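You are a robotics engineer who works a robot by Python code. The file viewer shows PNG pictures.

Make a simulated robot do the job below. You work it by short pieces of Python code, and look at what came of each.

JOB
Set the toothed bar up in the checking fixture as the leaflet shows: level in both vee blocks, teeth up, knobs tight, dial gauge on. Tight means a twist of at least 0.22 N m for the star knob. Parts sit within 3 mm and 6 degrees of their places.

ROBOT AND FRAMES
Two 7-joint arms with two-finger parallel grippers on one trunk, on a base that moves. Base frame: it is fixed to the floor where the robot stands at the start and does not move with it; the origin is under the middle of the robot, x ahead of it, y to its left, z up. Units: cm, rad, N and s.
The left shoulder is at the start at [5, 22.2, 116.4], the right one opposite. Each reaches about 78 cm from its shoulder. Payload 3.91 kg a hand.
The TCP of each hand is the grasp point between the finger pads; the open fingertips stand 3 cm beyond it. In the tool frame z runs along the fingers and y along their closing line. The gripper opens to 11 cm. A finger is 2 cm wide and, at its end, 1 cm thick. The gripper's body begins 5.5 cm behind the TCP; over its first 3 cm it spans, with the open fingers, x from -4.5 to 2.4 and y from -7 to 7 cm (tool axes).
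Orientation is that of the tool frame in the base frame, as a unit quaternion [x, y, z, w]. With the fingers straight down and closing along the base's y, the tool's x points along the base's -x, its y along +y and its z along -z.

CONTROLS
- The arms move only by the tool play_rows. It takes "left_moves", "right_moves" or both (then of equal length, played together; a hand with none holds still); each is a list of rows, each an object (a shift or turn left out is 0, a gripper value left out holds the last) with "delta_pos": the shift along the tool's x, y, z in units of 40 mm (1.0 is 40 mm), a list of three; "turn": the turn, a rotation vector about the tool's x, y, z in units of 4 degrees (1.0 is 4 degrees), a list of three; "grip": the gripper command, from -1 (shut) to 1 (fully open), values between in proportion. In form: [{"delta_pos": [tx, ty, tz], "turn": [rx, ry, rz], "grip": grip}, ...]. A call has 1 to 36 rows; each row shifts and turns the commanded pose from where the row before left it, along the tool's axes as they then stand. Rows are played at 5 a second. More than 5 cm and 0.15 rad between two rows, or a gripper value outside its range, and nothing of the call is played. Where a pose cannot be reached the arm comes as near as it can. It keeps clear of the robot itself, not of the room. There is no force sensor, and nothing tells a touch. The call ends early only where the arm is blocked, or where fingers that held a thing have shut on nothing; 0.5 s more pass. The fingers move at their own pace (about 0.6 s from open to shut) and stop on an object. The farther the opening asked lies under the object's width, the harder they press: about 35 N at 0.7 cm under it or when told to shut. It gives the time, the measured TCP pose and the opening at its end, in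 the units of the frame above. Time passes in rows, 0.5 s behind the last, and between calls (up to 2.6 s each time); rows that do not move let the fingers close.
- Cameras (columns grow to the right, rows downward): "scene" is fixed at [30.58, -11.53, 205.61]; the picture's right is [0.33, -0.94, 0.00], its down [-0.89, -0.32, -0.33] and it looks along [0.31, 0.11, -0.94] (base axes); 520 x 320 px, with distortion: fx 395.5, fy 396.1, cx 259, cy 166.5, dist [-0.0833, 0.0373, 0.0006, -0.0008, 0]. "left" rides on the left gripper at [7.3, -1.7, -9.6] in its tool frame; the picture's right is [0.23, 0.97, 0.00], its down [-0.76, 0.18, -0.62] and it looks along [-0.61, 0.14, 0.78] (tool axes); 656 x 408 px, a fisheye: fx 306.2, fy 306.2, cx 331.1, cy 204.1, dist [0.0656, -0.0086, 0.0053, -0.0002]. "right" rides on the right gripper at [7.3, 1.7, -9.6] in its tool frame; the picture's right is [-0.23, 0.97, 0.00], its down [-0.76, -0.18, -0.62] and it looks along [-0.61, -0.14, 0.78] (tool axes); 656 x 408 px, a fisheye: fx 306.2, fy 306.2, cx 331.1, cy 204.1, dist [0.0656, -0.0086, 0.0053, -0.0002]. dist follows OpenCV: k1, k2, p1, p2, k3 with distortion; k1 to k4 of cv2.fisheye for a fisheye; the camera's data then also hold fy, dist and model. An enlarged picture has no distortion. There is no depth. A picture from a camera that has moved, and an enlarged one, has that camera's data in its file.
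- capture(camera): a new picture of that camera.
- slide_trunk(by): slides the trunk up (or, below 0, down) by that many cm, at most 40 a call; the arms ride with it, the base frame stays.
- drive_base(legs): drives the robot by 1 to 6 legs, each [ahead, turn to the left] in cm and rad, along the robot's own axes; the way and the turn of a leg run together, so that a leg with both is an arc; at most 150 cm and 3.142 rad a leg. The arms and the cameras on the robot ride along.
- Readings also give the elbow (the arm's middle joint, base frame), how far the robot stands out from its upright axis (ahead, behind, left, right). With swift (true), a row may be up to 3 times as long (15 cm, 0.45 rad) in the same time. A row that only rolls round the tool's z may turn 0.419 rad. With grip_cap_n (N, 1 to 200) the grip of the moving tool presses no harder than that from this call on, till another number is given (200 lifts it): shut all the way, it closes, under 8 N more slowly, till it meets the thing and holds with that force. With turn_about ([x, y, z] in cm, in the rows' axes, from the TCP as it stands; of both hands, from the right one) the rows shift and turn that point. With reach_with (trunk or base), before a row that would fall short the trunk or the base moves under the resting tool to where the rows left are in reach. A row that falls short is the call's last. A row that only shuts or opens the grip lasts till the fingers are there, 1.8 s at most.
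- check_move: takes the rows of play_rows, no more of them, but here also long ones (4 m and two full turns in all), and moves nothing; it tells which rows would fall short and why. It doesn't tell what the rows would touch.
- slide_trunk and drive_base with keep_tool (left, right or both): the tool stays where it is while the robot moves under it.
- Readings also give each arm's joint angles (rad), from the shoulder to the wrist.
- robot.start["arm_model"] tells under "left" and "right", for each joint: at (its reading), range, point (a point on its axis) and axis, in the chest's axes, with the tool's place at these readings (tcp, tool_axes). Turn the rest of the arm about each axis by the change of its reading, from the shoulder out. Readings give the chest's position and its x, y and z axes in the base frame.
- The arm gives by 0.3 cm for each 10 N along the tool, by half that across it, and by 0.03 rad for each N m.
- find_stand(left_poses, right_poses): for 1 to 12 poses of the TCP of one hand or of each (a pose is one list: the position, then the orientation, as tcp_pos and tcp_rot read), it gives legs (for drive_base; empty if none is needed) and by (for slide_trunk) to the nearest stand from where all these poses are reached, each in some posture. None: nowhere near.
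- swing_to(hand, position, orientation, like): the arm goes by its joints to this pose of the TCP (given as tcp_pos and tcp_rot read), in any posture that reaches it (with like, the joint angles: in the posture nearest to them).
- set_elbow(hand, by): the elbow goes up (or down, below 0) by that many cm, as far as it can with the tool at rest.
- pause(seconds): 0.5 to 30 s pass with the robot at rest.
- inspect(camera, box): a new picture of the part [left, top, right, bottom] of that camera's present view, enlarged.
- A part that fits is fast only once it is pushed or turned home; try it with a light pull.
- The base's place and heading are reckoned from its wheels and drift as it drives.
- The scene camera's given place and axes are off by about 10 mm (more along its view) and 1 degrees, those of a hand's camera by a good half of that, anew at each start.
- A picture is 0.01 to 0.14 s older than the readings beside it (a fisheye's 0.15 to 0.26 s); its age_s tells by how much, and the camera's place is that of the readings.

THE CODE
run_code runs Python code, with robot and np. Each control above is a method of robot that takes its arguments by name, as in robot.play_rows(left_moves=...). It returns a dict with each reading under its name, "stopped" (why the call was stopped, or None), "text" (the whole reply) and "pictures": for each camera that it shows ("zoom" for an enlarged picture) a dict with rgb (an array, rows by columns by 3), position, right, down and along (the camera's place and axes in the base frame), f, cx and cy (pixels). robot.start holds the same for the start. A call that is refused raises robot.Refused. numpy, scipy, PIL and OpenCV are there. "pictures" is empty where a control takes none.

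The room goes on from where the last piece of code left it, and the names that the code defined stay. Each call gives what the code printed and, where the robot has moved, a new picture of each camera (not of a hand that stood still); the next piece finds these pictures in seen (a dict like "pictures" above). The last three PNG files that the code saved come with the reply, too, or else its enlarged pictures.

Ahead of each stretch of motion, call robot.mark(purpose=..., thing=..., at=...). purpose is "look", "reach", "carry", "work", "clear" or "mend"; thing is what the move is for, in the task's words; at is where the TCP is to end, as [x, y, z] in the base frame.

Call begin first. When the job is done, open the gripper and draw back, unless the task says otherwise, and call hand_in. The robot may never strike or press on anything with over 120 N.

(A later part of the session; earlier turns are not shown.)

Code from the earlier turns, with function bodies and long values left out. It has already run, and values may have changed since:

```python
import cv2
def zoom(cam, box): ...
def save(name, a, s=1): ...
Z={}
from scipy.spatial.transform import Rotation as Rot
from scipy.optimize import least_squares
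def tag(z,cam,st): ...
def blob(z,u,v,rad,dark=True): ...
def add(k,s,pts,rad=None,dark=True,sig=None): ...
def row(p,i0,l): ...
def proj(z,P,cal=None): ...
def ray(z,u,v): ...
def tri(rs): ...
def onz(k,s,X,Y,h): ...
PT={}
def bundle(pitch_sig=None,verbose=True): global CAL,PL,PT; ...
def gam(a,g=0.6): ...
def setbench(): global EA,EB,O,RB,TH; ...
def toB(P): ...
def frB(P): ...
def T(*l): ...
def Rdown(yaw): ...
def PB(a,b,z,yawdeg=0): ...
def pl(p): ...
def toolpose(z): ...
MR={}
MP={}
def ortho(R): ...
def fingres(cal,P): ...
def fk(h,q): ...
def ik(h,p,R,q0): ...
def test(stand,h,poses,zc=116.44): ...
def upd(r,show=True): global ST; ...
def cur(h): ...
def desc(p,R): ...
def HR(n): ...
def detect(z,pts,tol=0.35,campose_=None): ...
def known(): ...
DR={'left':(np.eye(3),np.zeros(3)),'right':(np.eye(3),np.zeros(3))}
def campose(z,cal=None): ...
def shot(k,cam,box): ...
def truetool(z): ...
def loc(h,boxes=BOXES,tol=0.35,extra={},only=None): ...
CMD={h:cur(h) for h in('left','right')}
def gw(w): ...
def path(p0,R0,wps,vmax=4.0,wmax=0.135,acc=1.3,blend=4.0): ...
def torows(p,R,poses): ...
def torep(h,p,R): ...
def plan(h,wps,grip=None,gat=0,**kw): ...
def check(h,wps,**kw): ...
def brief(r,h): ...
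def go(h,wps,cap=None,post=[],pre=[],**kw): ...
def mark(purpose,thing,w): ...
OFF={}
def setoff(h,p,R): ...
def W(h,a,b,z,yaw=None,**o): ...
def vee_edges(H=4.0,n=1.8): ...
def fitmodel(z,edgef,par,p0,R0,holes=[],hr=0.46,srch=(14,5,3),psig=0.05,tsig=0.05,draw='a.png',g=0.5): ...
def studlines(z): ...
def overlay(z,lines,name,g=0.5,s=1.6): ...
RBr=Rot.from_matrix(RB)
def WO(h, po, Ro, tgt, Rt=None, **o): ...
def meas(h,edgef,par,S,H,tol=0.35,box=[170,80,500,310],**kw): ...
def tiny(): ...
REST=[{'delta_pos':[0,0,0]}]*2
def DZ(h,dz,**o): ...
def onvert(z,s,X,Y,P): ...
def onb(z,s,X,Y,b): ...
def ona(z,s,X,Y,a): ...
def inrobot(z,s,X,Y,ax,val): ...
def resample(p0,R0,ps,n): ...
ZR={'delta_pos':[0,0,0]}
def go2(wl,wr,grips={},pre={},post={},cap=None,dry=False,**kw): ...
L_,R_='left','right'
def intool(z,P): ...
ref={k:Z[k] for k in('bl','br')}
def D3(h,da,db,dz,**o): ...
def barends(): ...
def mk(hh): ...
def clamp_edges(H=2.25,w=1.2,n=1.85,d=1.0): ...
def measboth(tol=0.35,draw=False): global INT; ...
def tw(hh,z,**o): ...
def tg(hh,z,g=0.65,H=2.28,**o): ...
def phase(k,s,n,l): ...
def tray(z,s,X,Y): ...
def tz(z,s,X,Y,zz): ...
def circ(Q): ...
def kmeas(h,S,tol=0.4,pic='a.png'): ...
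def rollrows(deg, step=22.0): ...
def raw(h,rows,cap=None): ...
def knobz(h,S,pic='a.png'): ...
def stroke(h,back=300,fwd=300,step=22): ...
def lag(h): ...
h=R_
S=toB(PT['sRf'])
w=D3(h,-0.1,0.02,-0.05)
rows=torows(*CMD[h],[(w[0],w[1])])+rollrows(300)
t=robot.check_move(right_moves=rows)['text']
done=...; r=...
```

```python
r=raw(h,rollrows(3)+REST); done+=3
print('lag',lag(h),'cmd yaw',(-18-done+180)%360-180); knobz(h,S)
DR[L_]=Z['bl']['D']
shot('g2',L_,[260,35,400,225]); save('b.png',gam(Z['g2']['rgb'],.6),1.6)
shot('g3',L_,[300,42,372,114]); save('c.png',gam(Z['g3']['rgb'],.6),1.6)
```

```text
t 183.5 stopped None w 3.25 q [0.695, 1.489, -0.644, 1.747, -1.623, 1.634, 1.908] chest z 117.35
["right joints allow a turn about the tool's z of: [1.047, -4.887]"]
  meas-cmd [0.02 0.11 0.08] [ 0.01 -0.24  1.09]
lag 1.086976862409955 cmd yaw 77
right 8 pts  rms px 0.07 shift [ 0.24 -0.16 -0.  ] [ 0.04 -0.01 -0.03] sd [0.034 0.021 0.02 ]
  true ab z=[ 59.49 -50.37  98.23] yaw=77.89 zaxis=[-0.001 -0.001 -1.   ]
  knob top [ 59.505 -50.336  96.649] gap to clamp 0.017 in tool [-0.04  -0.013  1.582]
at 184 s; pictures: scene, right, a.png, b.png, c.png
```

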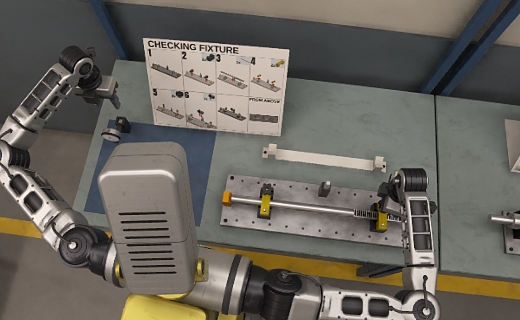

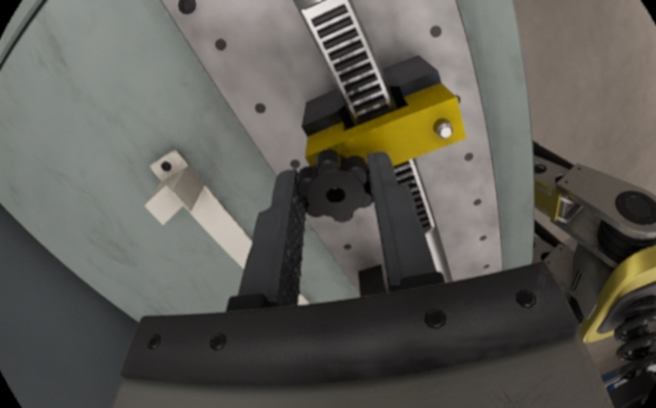

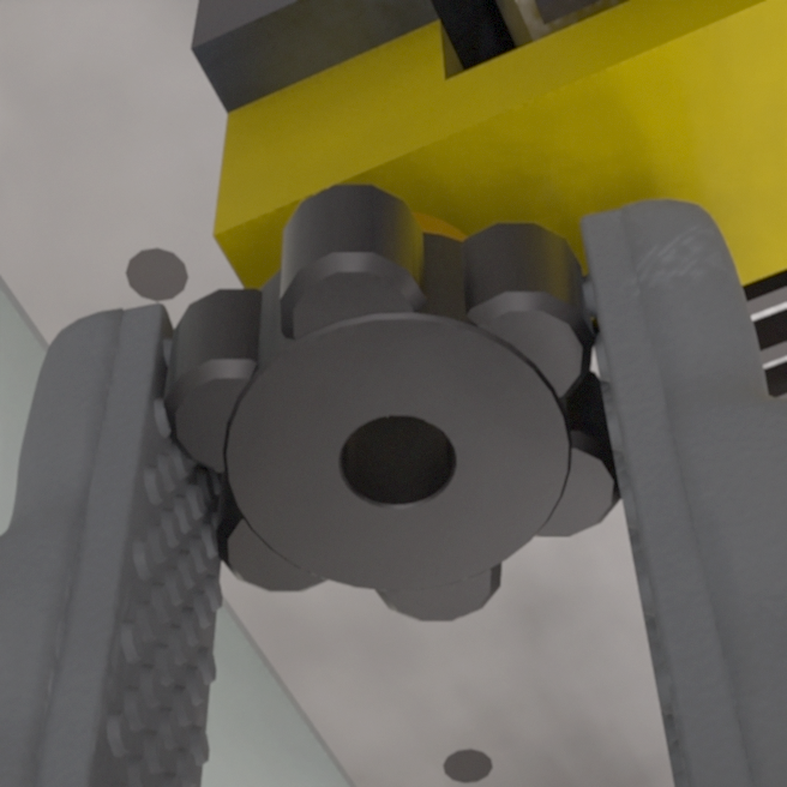

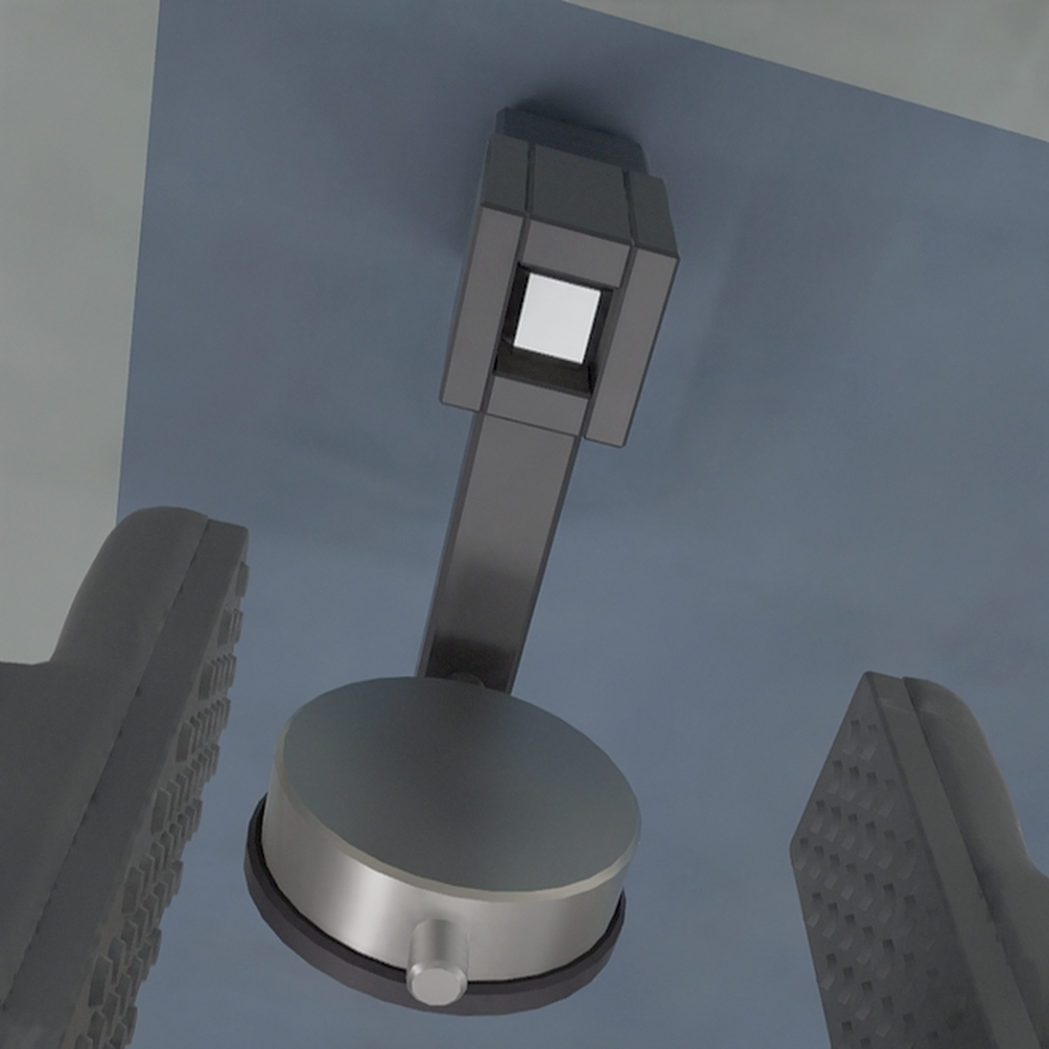

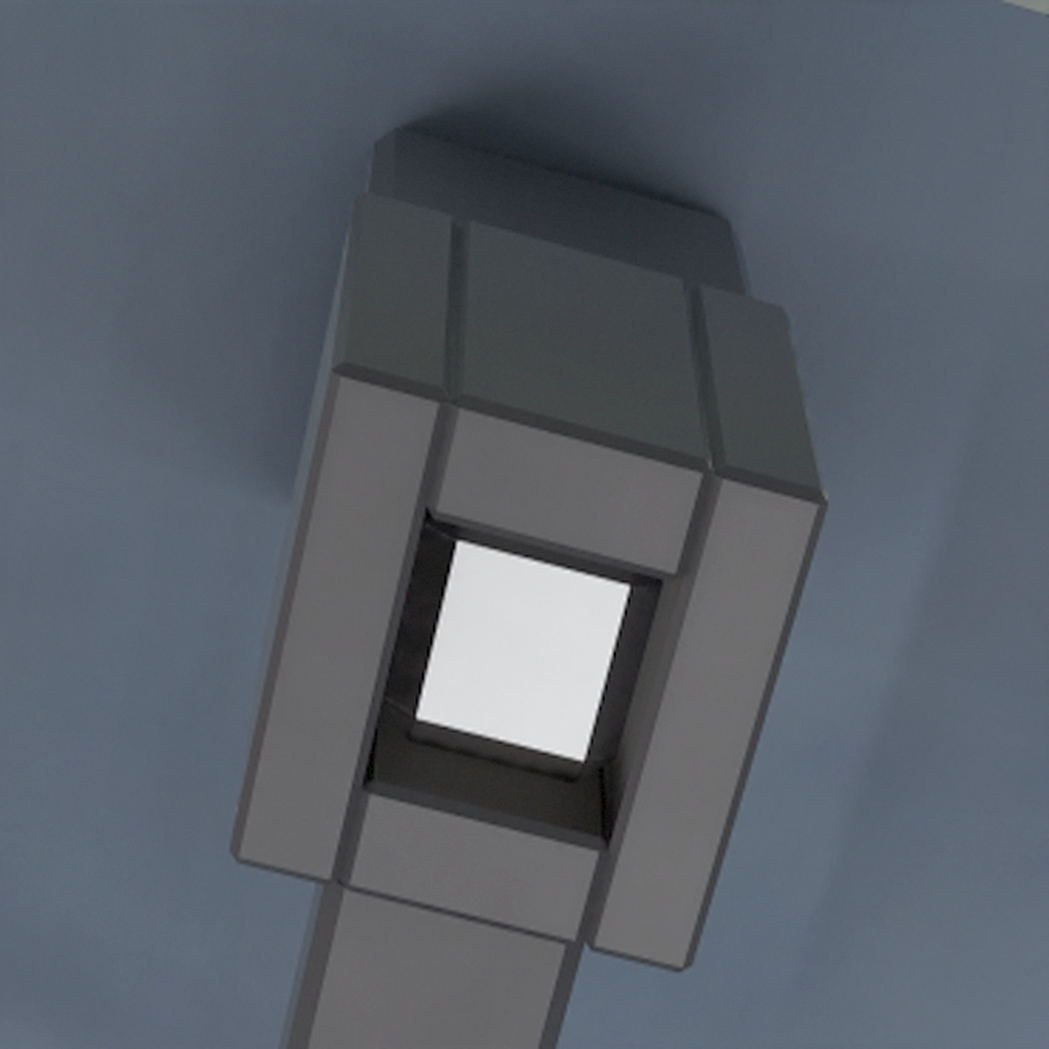

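```python
p,R=loc(L_,boxes=[[520,215,600,290],[560,225,640,300]],tol=0.7,only=lambda n:n[0]=='h')
Dsave=DR[L_]
for D in(Dsave,ref['bl']['D']):
    Z['g2']['D']=Z['g3']['D']=D
    print('gtop',toB(onz('g2',1.6,436,985,PT['gtop'][2])),toB(PT['gtop']))
    for a,b in(((457,541),(467,560)),((631,585),(406,549)),((337,377),(503,618)),((820,503),(345,591)),((684,967),(384,460))):
        P,e=T(('g3',1.6,*a),('m3',1.6,*b)); print(toB(P),e)
q=np.array([toB(onz('g3',1.6,*x,92.85)) for x in((337,377),(820,503),(684,967),(240,859))]); print(q,q.mean(0))
print('sleeve bottom',ona(Z['g3'],1.6,470,222,q[0][0]+.05),ona(Z['g3'],1.6,684,281,q[0][0]+.05))
print('r3',[onb(Z['r3'],1.6,*x,q[1][1]-.05).round(2) for x in((455,420),(412,520),(702,563),(647,670))],'arm',[onb(Z['r3'],1.6,*x,q.mean(0)[1]-.8).round(2) for x in((641,484),(718,528),(756,245),(842,292))])
print('dial back top',onb(Z['g2'],1.6,450,892,q.mean(0)[1]))
print(desc(*truetool(Z['g3']))); tiny()
```

```text
left 9 pts  rms px 0.14 shift [0.46 0.18 0.03] [ 0.03  0.26 -0.05] sd [0.046 0.038 0.048]
  true ab z=[ 77.13  32.88 106.14] yaw=179.96 zaxis=[-0.002 -0.    -1.   ]
gtop [70.73  32.681 99.627] [70.721 32.733 99.627]
[77.681 33.221 92.36 ] [0.04, 0.04]
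[77.69  32.195 92.355] [0.03, 0.03]
[78.447 34.054 92.733] [0.02, 0.02]
[78.464 31.346 92.767] [0.04, 0.04]
[75.759 31.34  92.688] [0.03, 0.03]
gtop [70.66  32.622 99.627] [70.721 32.733 99.627]
[77.614 33.172 92.455] [0.07, 0.07]
[77.623 32.151 92.451] [0.06, 0.06]
[78.375 34.001 92.829] [0.05, 0.05]
[78.391 31.305 92.867] [0.06, 0.06]
[75.702 31.301 92.776] [0.05, 0.05]
[[78.393 33.956 92.85 ]
 [78.404 31.247 92.85 ]
 [75.742 31.263 92.85 ]
 [75.736 33.936 92.85 ]] [77.069 32.6   92.85 ]
sleeve bottom [78.443 33.245 88.276] [78.443 31.837 88.295]
r3 [array([75.62, 31.2 , 89.05]), array([78.26, 31.2 , 89.11]), array([75.43, 31.2 , 92.94]), array([78.17, 31.2 , 93.02])] arm [array([75.39, 31.8 , 91.3 ]), array([75.34, 31.8 , 92.45]), array([69.9 , 31.8 , 91.13]), array([69.93, 31.8 , 92.32])]
dial back top [71.112 32.6   98.177]
ab z=[ 76.97  32.81 106.11] yaw=179.91 zaxis=[ 0.003 -0.001 -1.   ]
at 184 s; pictures: t.png
```

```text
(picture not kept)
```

```python
def fishfloor(h,tp,yaw,u,v,zz=0):
    x=cv2.fisheye.undistortPoints(np.array([[[u,v]]],float),np.array([[306.2,0,331.1],[0,306.2,204.1],[0,0,1]]),np.array([0.0656,-0.0086,0.0053,-0.0002]))[0,0]
    Rt=Rdown(TH+np.radians(yaw)); c=frB(tp)+Rt.apply(MP[h]); d=Rt.apply(MR[h]@np.r_[x,1]); return toB(c+d*(zz-c[2])/d[2]).round(0)
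print('machine on the right',[fishfloor(R_,[55.89,-47.92,107.93],-109.4,*q) for q in((5,222),(50,280),(100,320))])
DR[L_]=Dsave; setoff(L_,p,R); G=np.array([77.1,32.70])
wl=[W(L_,G[0],G[1],99,-180),W(L_,G[0],G[1],93.6,-180,v=1.6)]
wr=[DZ(R_,6,blend=3),D3(R_,-4,0,11)]
mark('reach','dial gauge',wl[-1])
r=go2(wl,wr,pre={R_:[{'grip':gw(6.0)}]},post={L_:REST})
h=L_
shot('g4',L_,[255,95,405,265]); save('a.png',gam(Z['g4']['rgb'],.6),1.6); print(desc(*truetool(Z['g4'])))
```

```text
machine on the right [array([-214.,    1.,    0.]), array([-250.,  -59.,    0.]), array([-261., -121.,    0.])]
11 every row is in reach
t 186.1 stopped None w 5.16 q [1.4, 1.126, -1.499, 1.597, 1.496, -1.489, -2.566] chest z 117.35
["left joints allow a turn about the tool's z of: [0.349, -5.585]", "right joints allow a turn about the tool's z of: [1.047, -4.887]"]
  meas-cmd [-0.19  0.08 -0.29] [-0.05  0.01  0.09]
t 186.1 stopped None w 5.99 q [0.846, 1.609, -0.51, 1.81, -1.461, 1.892, 1.932] chest z 117.35
["left joints allow a turn about the tool's z of: [0.349, -5.585]", "right joints allow a turn about the tool's z of: [1.047, -4.887]"]
  meas-cmd [ 0.18  0.05 -0.08] [ 0.03 -0.16  0.09]
ab z=[77.09 32.76 93.35] yaw=-179.92 zaxis=[-0.003 -0.    -1.   ]
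at 186 s; pictures: scene, right, left, a.png
```

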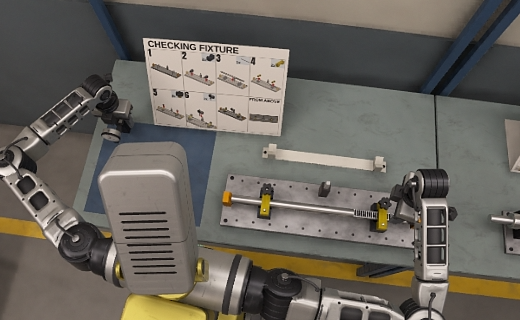

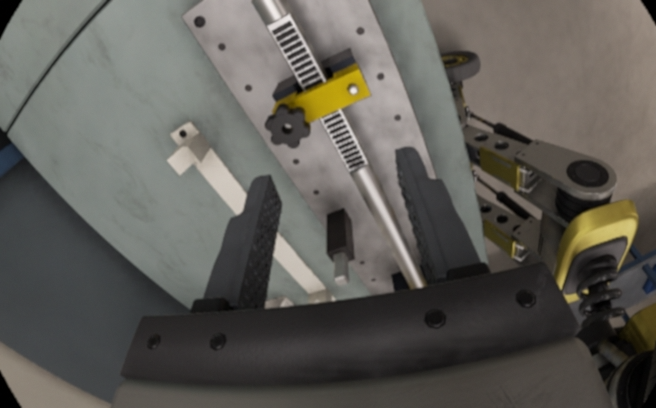

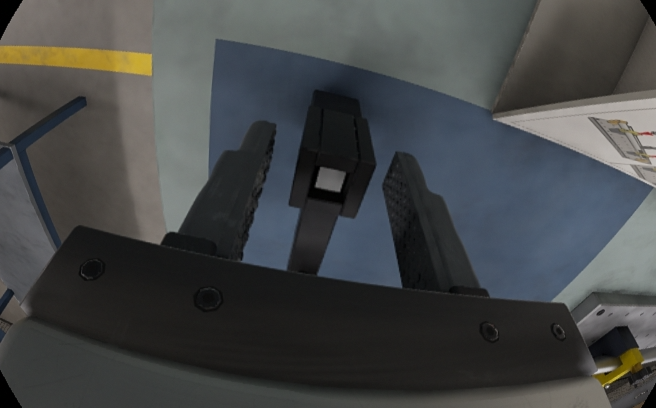

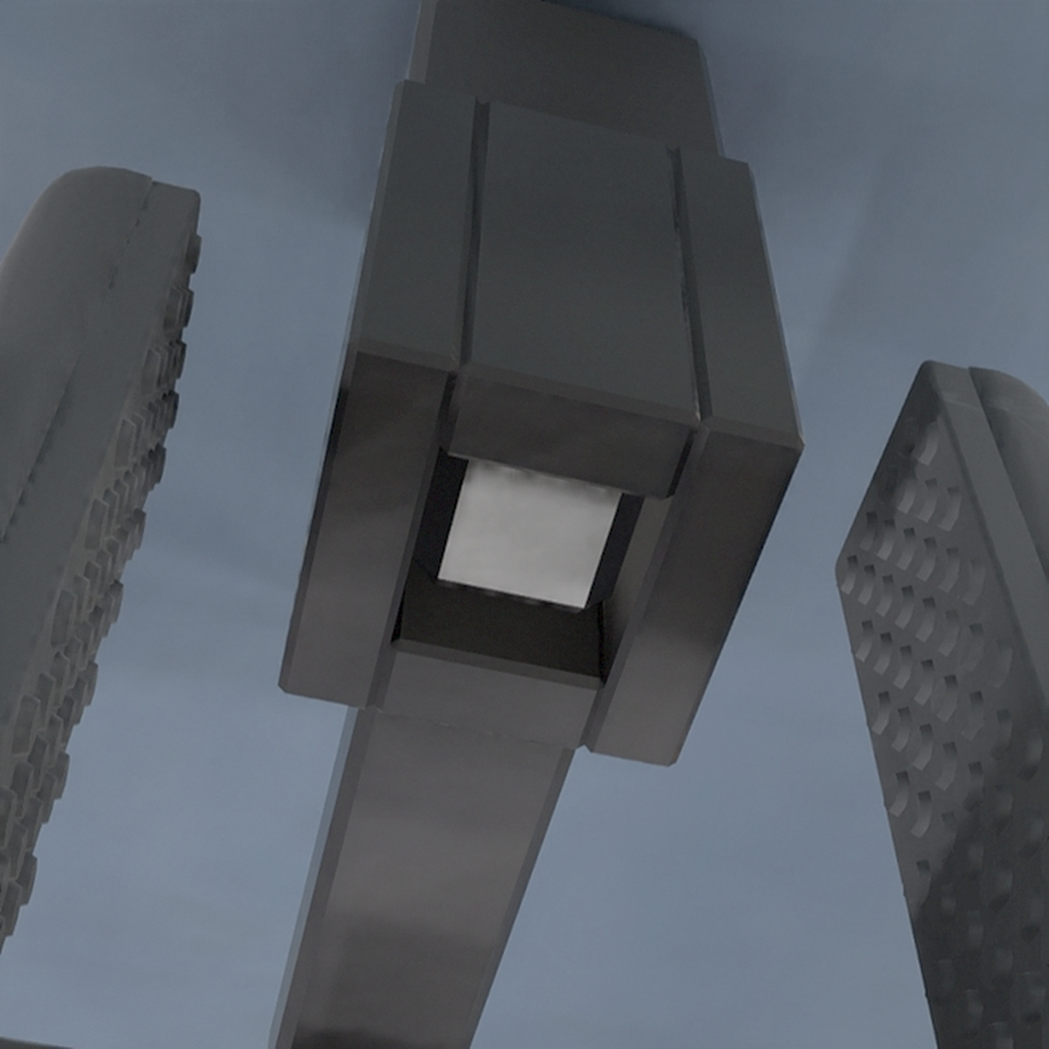

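```python
SM=np.array([(1.35,1.35,0),(1.35,-1.35,0),(-1.35,-1.35,0),(-1.35,1.35,0),(1.4,1.35,-3.95),(1.4,-1.35,-3.95)])
def fitsleeve(z,uv,s=1.6):
    p,R=truetool(z); uv=(np.array(uv)+.5)/s-.5; R0=R*Rdown(TH+np.pi).inv()*RBr
    def res(x):
        Mm=SM.copy(); Mm[4:,2]+=x[6]
        return np.r_[(proj(z,x[:3]+(Rot.from_rotvec(RB@x[3:6])*R0).apply(Mm))-uv).ravel(),x[6]/0.1]
    o=least_squares(res,np.r_[p-[0,0,.6],0,0,0,0]); Ro=Rot.from_rotvec(RB@o.x[3:6])*R0
    print('sleeve',toB(o.x[:3]),'rot',np.degrees(toB((Ro*RBr.inv()).as_rotvec())).round(2),'dH',o.x[6].round(2),'in tool',intool(z,o.x[:3]),'rms',np.sqrt((o.fun**2).mean()).round(2))
    return o.x[:3],Ro
po,Ro=fitsleeve(Z['g4'],[(357,349),(798,447),(669,766),(285,692),(406,80),(749,163)])
e=toB(po-truetool(Z['g4'])[0]); print(e)
if np.hypot(*e[:2])<0.4:
    r=go(h,[D3(h,0.8*e[0],0.8*e[1],0)],post=[{'grip':-1.0},ZR],cap=200)
shot('g4',L_,[255,95,405,265]); save('a.png',gam(Z['g4']['rgb'],.6),1.6)
```

```text
sleeve [77.068 32.84  92.764] rot [-0.13 -1.28  0.09] dH -0.01 in tool [-0.018 -0.081  0.59 ] rms 0.25
[-0.02  0.08 -0.59]
t 187.7 stopped None w 2.76 q [1.398, 1.131, -1.499, 1.6, 1.496, -1.487, -2.569] chest z 117.35
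["left joints allow a turn about the tool's z of: [0.349, -5.585]"]
  meas-cmd [-0.21  0.09 -0.2 ] [0.01 0.06 0.09]
at 188 s; pictures: scene, left, a.png
```

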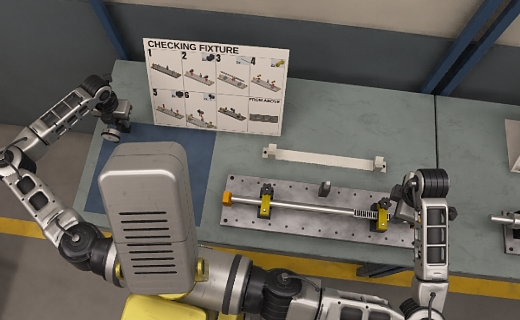

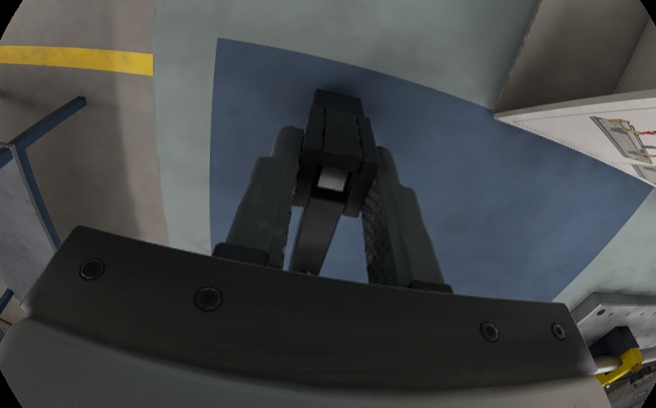

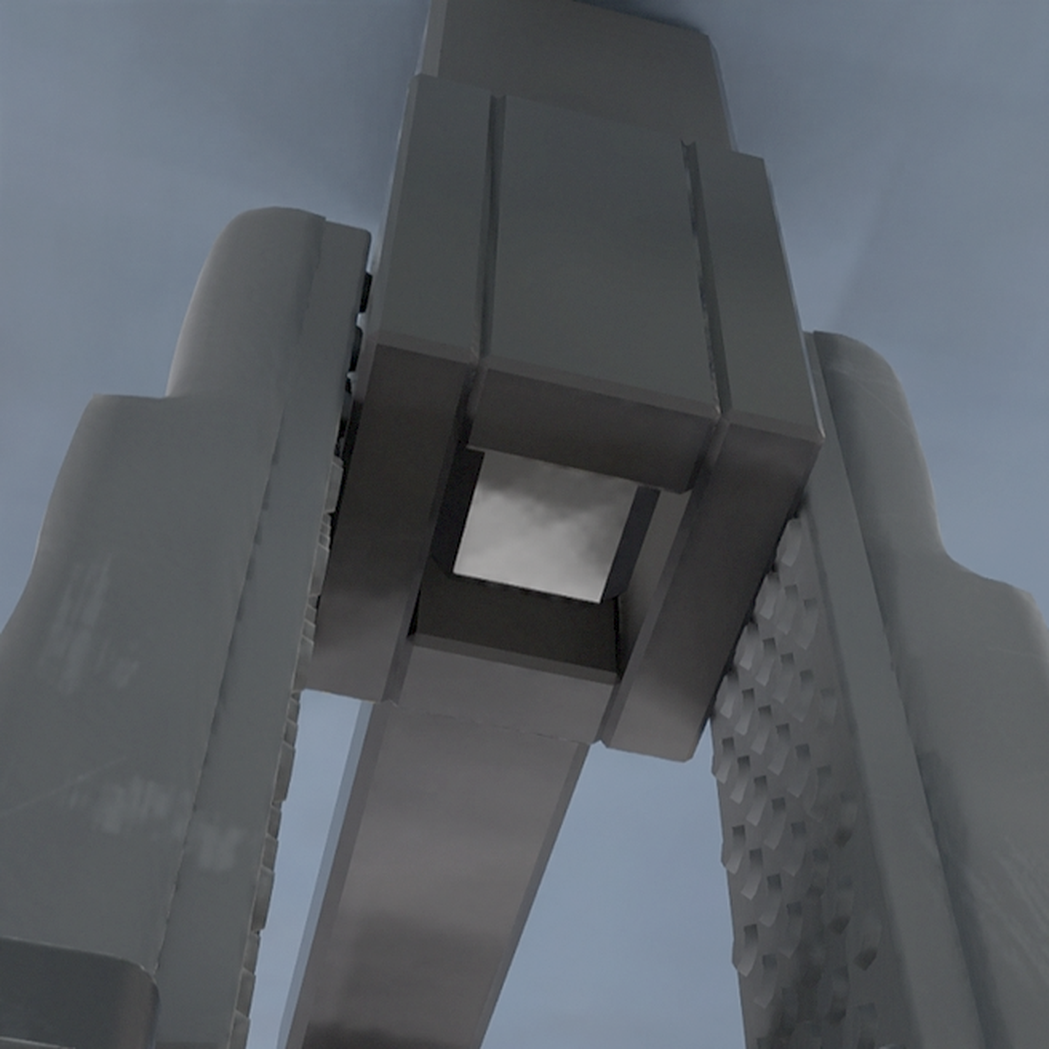

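```python
UV=[(376,343),(817,444),(688,762),(303,687),(419,74),(763,159)]
po,Ro=fitsleeve(Z['g4'],UV); p,R=truetool(Z['g4']); setoff(h,p,R)
def about(h,c,rv,dp,**o):
    dR=Rot.from_rotvec(RB@np.radians(rv)); pt=CMD[h][0]+OFF[h][0]
    return (c+dR.apply(pt-c)+frB(dp)-OFF[h][0],dR*CMD[h][1],o)
PB_=toB(PT['post'])
robot.mark(purpose='carry',thing='dial gauge',at=[float(x) for x in frB([PB_[0],PB_[1],99.7])])
r=go(h,[about(h,po-[0,0,2.3],[0,0.9,0],[0,0,2.0],v=0.6)],post=REST)
shot('g5',L_,[255,95,405,265]); save('a.png',gam(Z['g5']['rgb'],.6),1.6)
```

```text
sleeve [77.094 32.812 92.847] rot [ 0.11 -1.37  0.09] dH 0.0 in tool [0.043 0.025 0.592] rms 0.6
t 189.0 stopped None w 2.76 q [1.431, 1.127, -1.477, 1.593, 1.52, -1.548, -2.574] chest z 117.35
["left joints allow a turn about the tool's z of: [0.349, -5.585]"]
  meas-cmd [-0.25  0.13 -0.17] [-0.11 -0.16  0.09]
at 189 s; pictures: scene, left, a.png
```

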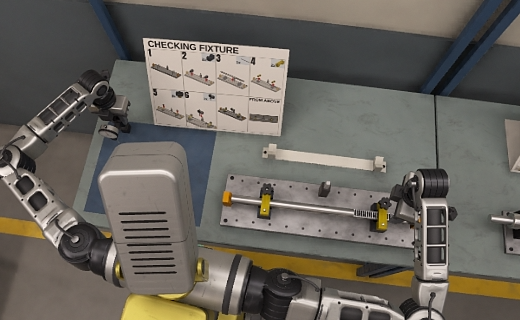

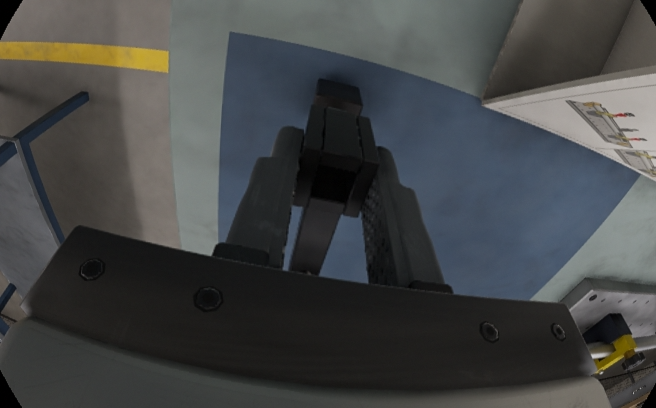

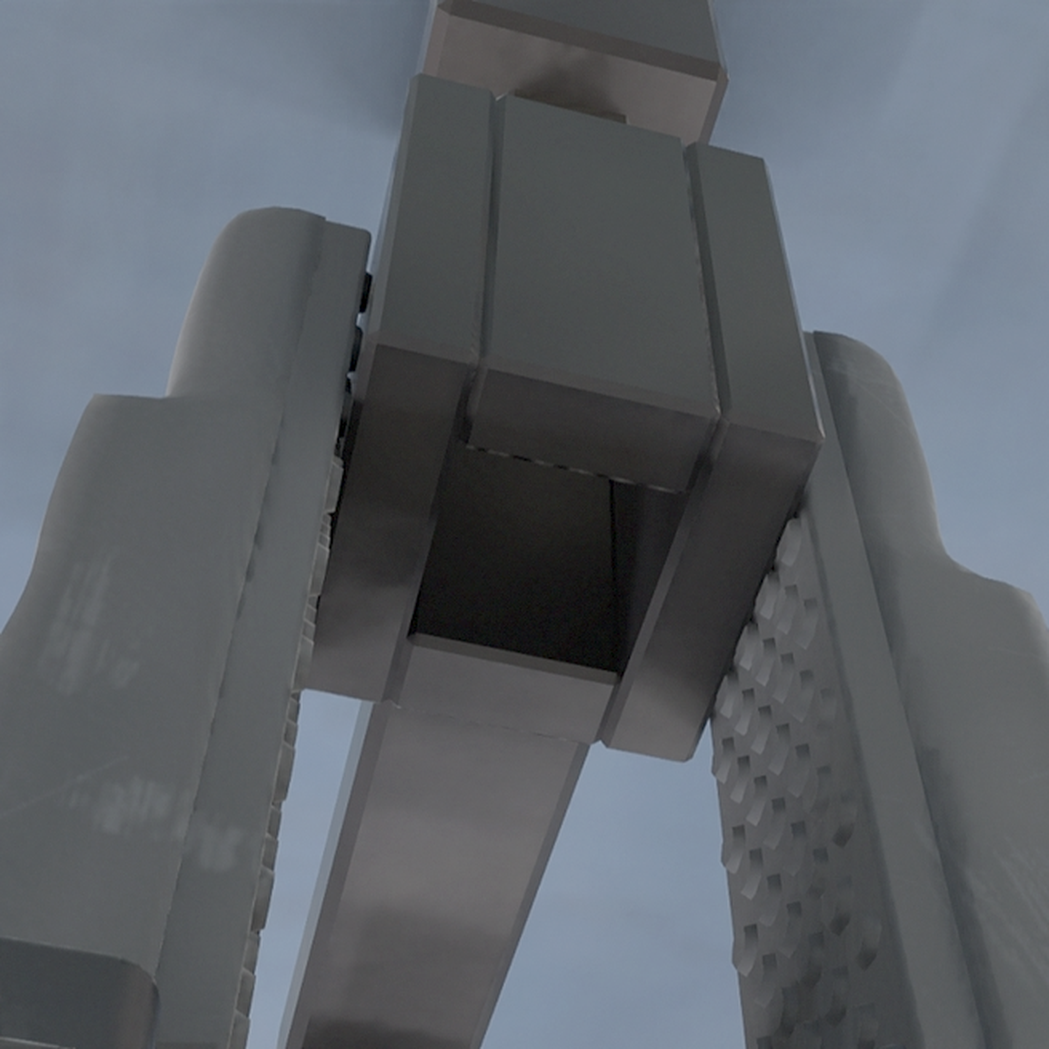

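```python
GI=(R.inv().apply(po-p),R.inv()*Ro)
w=W(h,74.5,1.7,109.5); wps=[DZ(h,2.5,v=0.9),DZ(h,14,blend=6),(w[0],Rot.from_euler('z',0.65)*CMD[h][1],{})]
rows,ps=plan(h,wps); t=robot.check_move(left_moves=rows)['text']; print(len(rows),t)
if 'every row' in t:
    r=go(h,wps)
    if not r['stopped'] and r['left_gripper_width']>2.6:
        r=upd(robot.drive_base(legs=[[-5.5,-0.65]]))
        r=upd(robot.pause(seconds=0.5),False)
        for hh in(L_,R_): CMD[hh]=cur(hh)
        p,R=loc(h,tol=1.0,only=lambda n:n[0]=='h'); setoff(h,p,R)
        shot('g5',L_,[255,95,405,265]); save('a.png',gam(Z['g5']['rgb'],.6),1.6)
```

```text
16 every row is in reach
t 192.7 stopped None w 2.76 q [1.78, 0.356, -1.468, 1.459, 1.763, -1.761, -1.251] chest z 116.54
["left joints allow a turn about the tool's z of: [1.745, -4.363]"]
  meas-cmd [-0.22  0.06 -0.15] [ 0.1  -0.11  0.09]
time_s: 195.0
left_tcp_pos: [64.55, -10.95, 109.69]
left_tcp_rot: [0.994, 0.111, -0.007, 0.002]
left_gripper_width: 2.76
left_joint angles: [1.78, 0.358, -1.466, 1.463, 1.763, -1.761, -1.253]
left_elbow: [65.52, 17.21, 122.62]
right_tcp_pos: [25.63, -50.24, 109.13]
right_tcp_rot: [-0.44, 0.898, 0.0, -0.003]
right_gripper_width: 5.99
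right_joint angles: [0.864, 1.58, -0.478, 1.799, -1.477, 1.95, 1.941]
right_elbow: [0.78, -40.58, 117.37]
trunk travel left (down, up): [-40.7, 7.6]
robot x, y, heading: [21.03, 7.35, -0.535]
stands out: [53.0, 29.3, 37.1, 57.3]
chest position: [21.4, 7.35, 116.56]
chest axes: [[0.8619, -0.5071, -0.0002], [0.5071, 0.8619, -0.0003], [0.0003, 0.0001, 1.0]]
left 15 pts  rms px 0.09 shift [ 0.22  0.19 -0.02] [-0.05  0.19 -0.12] sd [0.036 0.025 0.018]
  true ab z=[ 60.62 -24.86 109.52] yaw=179.98 zaxis=[-0.015 -0.001 -1.   ]
at 195 s; pictures: scene, right, left, a.png
```

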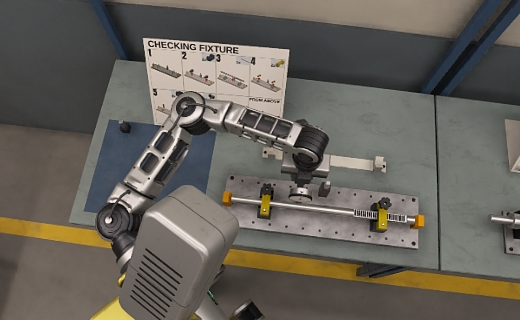

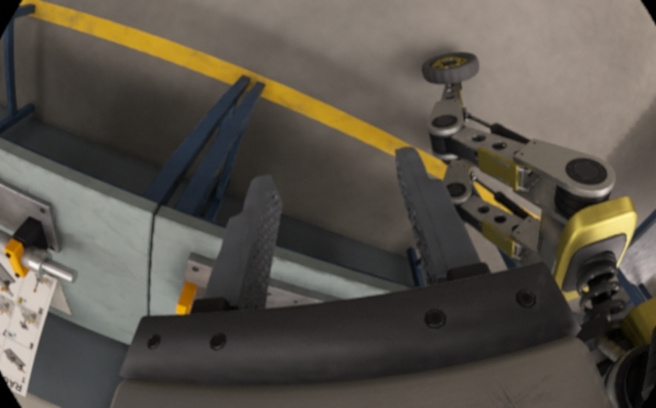

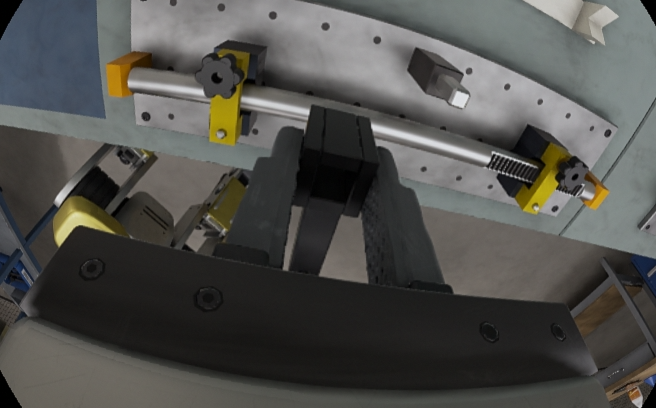

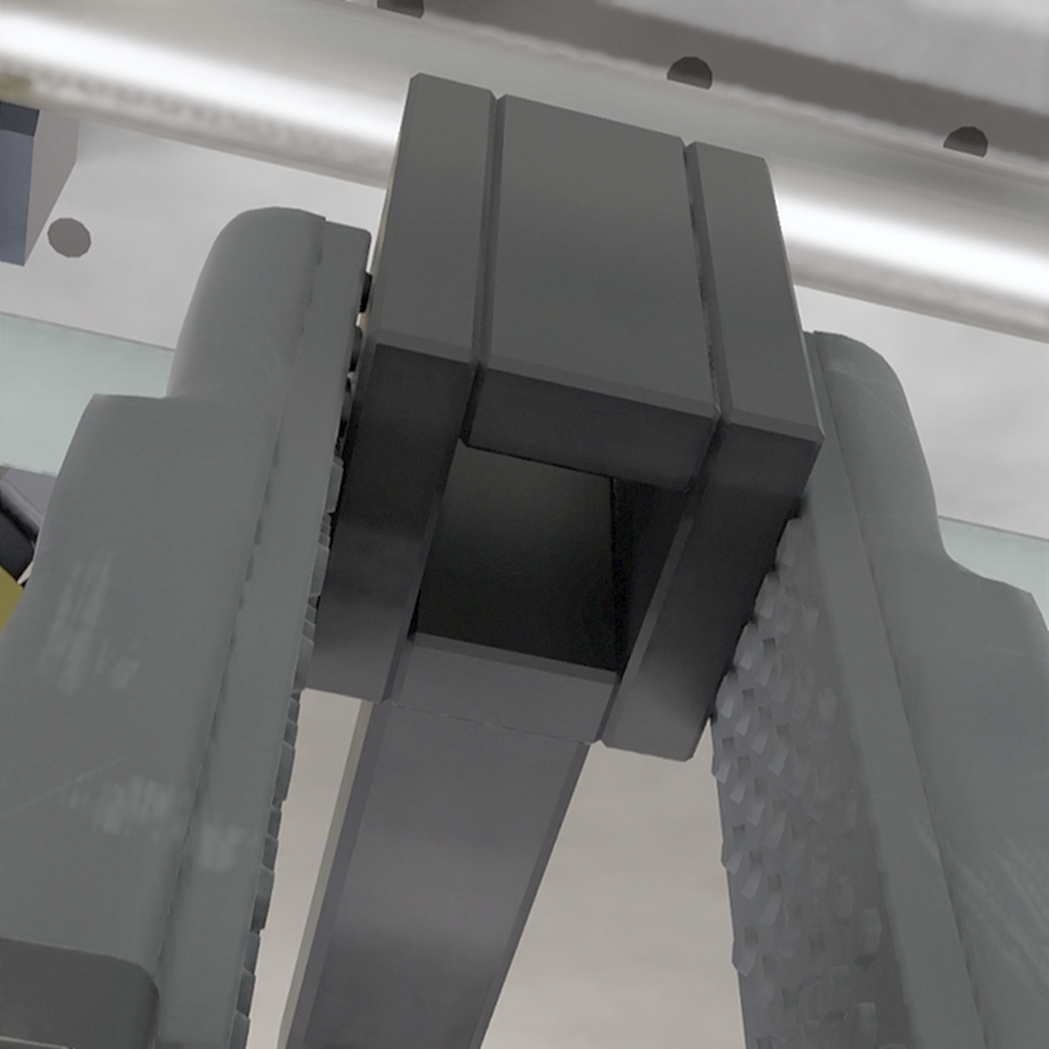

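```python
UV=[(375,343),(815,442),(688,761),(302,687),(419,74),(763,158)]
po,Ro=fitsleeve(Z['g5'],UV); GI=(R.inv().apply(po-p),R.inv()*Ro)
def postlines():
    c=PT['post']; q=[c+frB([.5*a,.5*b,0]) for a,b in((1,1),(1,-1),(-1,-1),(-1,1))]; L=[(q[i],q[(i+1)%4]) for i in range(4)]
    return L+[(c+frB([.7,.5*b,-.4]),c+frB([.7,.5*b,-3.6])) for b in(1,-1)]
overlay(shot('pz',h,[400,40,480,115]),postlines(),'b.png',0.7,1.2)
def gmeas(tol=0.4):
    p,R=loc(h,tol=tol,only=lambda n:n[0]=='h'); setoff(h,p,R); po,Ro=p+R.apply(GI[0]),R*GI[1]
    e=toB(po+Ro.apply([0,0,-4]))-PB_; print('  sleeve bottom - post top',e,'rot',np.degrees(toB((Ro*RBr.inv()).as_rotvec())).round(2))
    overlay(shot('g5',h,[255,45,415,265]),postlines()+[(po+Ro.apply(SM[i]),po+Ro.apply(SM[j])) for i,j in((0,1),(1,2),(2,3),(4,5))],'a.png',.6); return po,Ro,e
wps=[WO(h,po,Ro,[PB_[0],PB_[1],106],blend=2),WO(h,po,Ro,[PB_[0],PB_[1],103.35],v=1.5)]
rows,ps=plan(h,wps); t=robot.check_move(left_moves=rows)['text']; print(len(rows),t)
if 'every row' in t:
    r=go(h,wps,post=REST); po,Ro,e=gmeas(0.6)
```

```text
sleeve [ 60.651 -24.876 108.919] rot [-0.14 -0.68  0.18] dH -0.0 in tool [0.041 0.019 0.602] rms 0.47
7 every row is in reach
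t 197.3 stopped None w 2.76 q [1.676, 0.073, -1.513, 0.955, 1.641, -1.682, -1.497] chest z 116.56
["left joints allow a turn about the tool's z of: [1.396, -4.538]"]
  meas-cmd [-0.05  0.1   0.11] [-0.14 -0.17  0.25]
left 14 pts  rms px 0.11 shift [ 0.3  -0.02 -0.07] [-0.04  0.11 -0.21] sd [0.026 0.018 0.011]
  true ab z=[ 62.82 -33.44 104.01] yaw=179.96 zaxis=[-0.023 -0.001 -1.   ]
  sleeve bottom - post top [ 0.043 -0.125  0.758] rot [-0.12 -0.25  0.16]
at 197 s; pictures: scene, left, b.png, a.png
```

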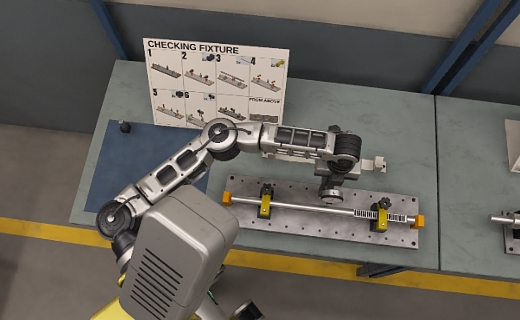

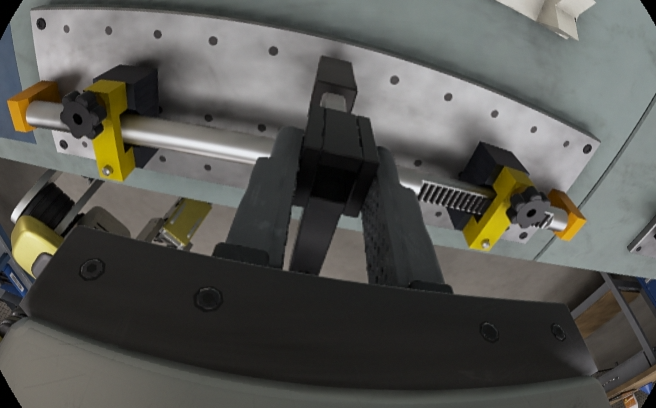

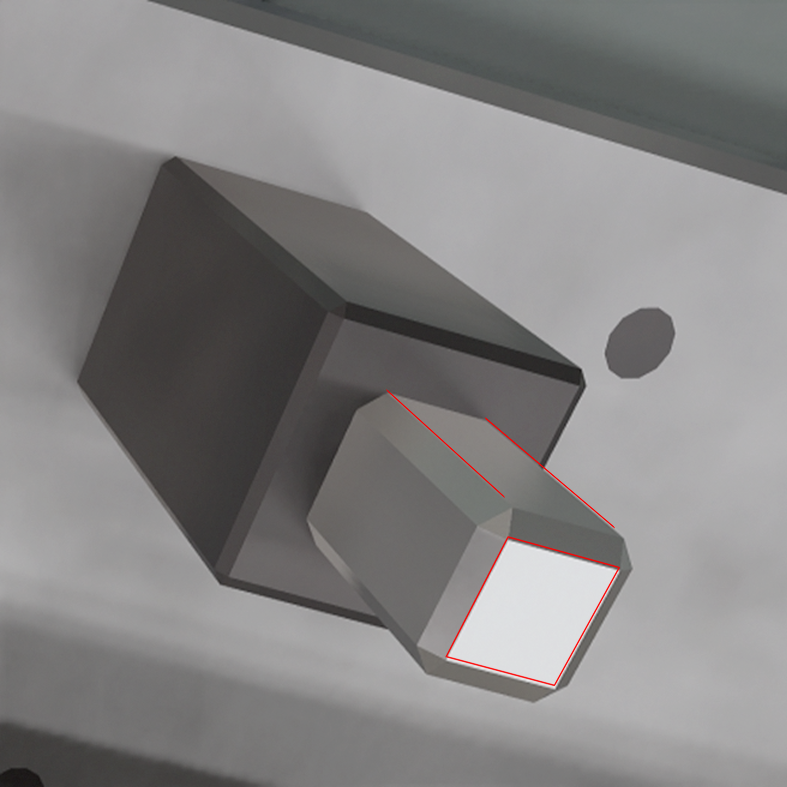

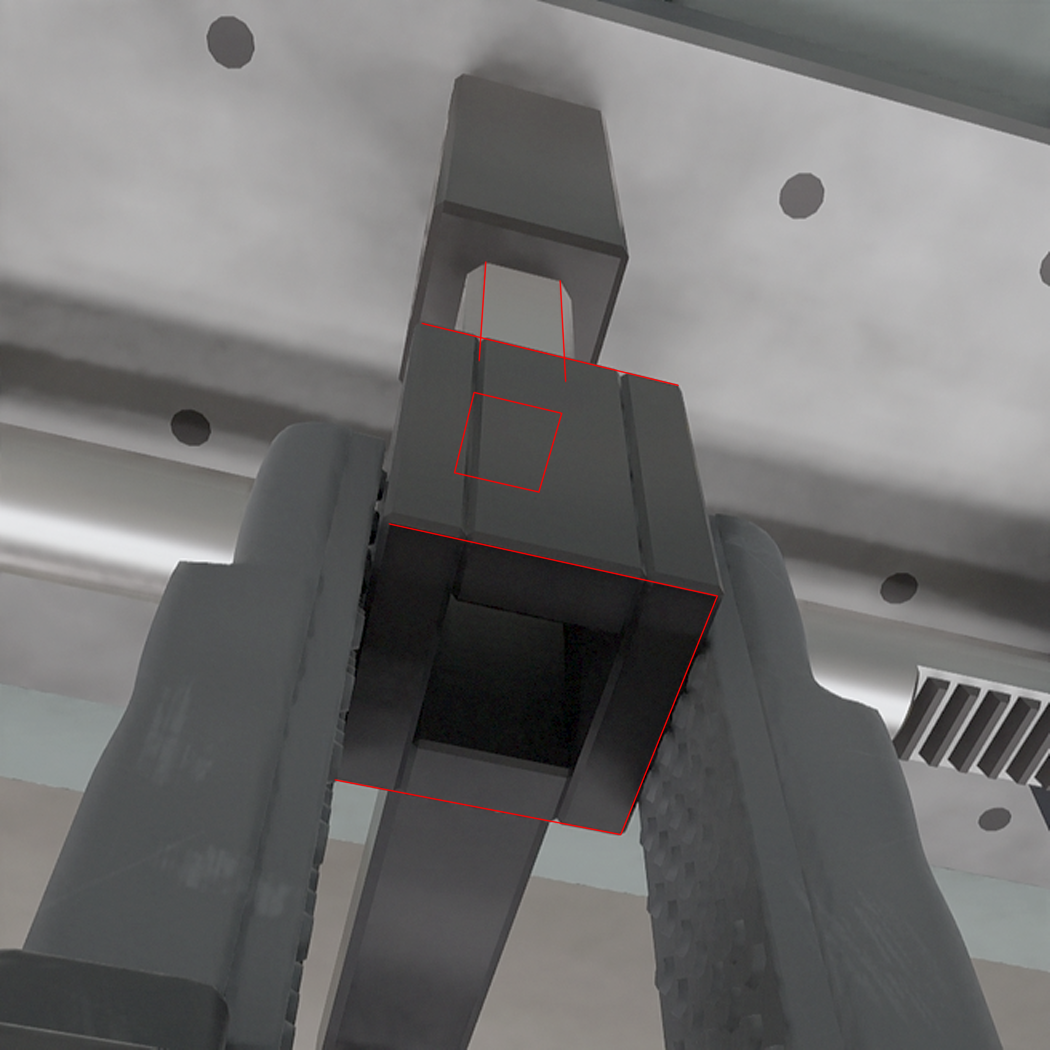

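```python
r=go(h,[D3(h,-.8*e[0],-.8*e[1],0.3-e[2],v=0.35,blend=0.1),D3(h,-.8*e[0],-.8*e[1],-1.0-e[2],v=0.4)],post=REST); po,Ro,e=gmeas()
```

```text
t 198.8 stopped None w 2.76 q [1.66, 0.091, -1.553, 0.993, 1.655, -1.634, -1.48] chest z 116.51
["left joints allow a turn about the tool's z of: [1.396, -4.538]"]
  meas-cmd [-0.19  0.17 -0.04] [-0.45 -0.08  0.19]
left 13 pts  rms px 0.09 shift [ 0.34 -0.04 -0.02] [ 0.1   0.07 -0.13] sd [0.028 0.015 0.011]
  true ab z=[ 62.69 -33.28 102.16] yaw=179.97 zaxis=[-0.024 -0.004 -1.   ]
  sleeve bottom - post top [-0.094  0.012 -1.09 ] rot [-0.29 -0.21  0.18]
at 199 s; pictures: scene, left, a.png
```

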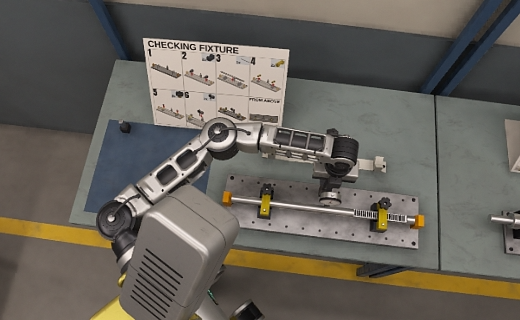

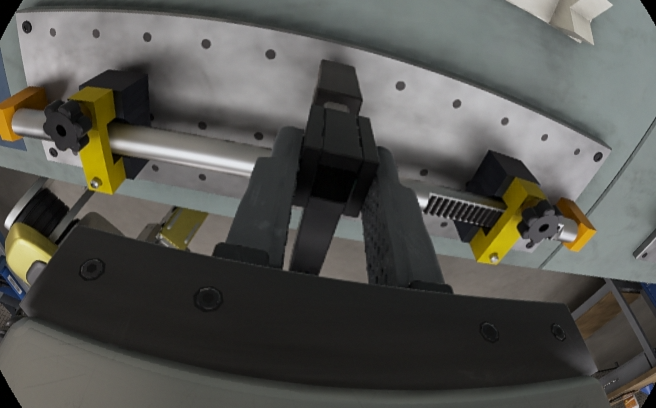

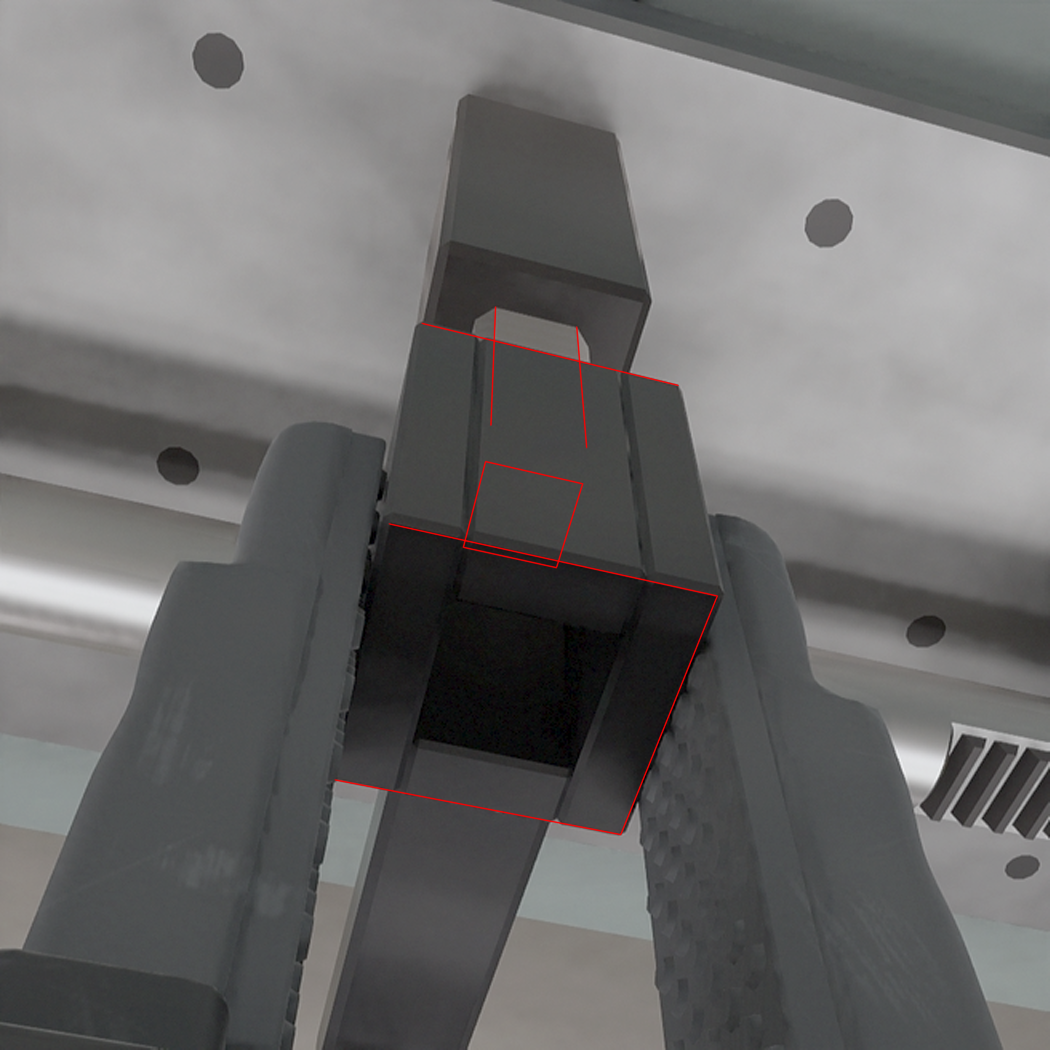

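```python
r=go(h,[D3(h,0.06,0,-3.6-0.2-e[2],v=0.55)],post=REST); po,Ro,e=gmeas()
shot('gs','scene',[290,165,370,225]); save('b.png',gam(Z['gs']['rgb'],.7),2)
```

```text
t 200.5 stopped None w 2.76 q [1.614, 0.094, -1.566, 1.002, 1.625, -1.597, -1.478] chest z 116.52
["left joints allow a turn about the tool's z of: [1.396, -4.538]"]
  meas-cmd [-0.2   0.15  0.08] [-0.3  -0.24  0.16]
left 12 pts  rms px 0.09 shift [ 0.34 -0.03 -0.01] [ 0.04  0.16 -0.09] sd [0.02  0.014 0.01 ]
  true ab z=[ 62.74 -33.29  99.57] yaw=179.97 zaxis=[-0.023 -0.003 -1.   ]
  sleeve bottom - post top [-0.041  0.011 -3.676] rot [-0.21 -0.27  0.18]
at 201 s; pictures: scene, left, a.png, b.png
```

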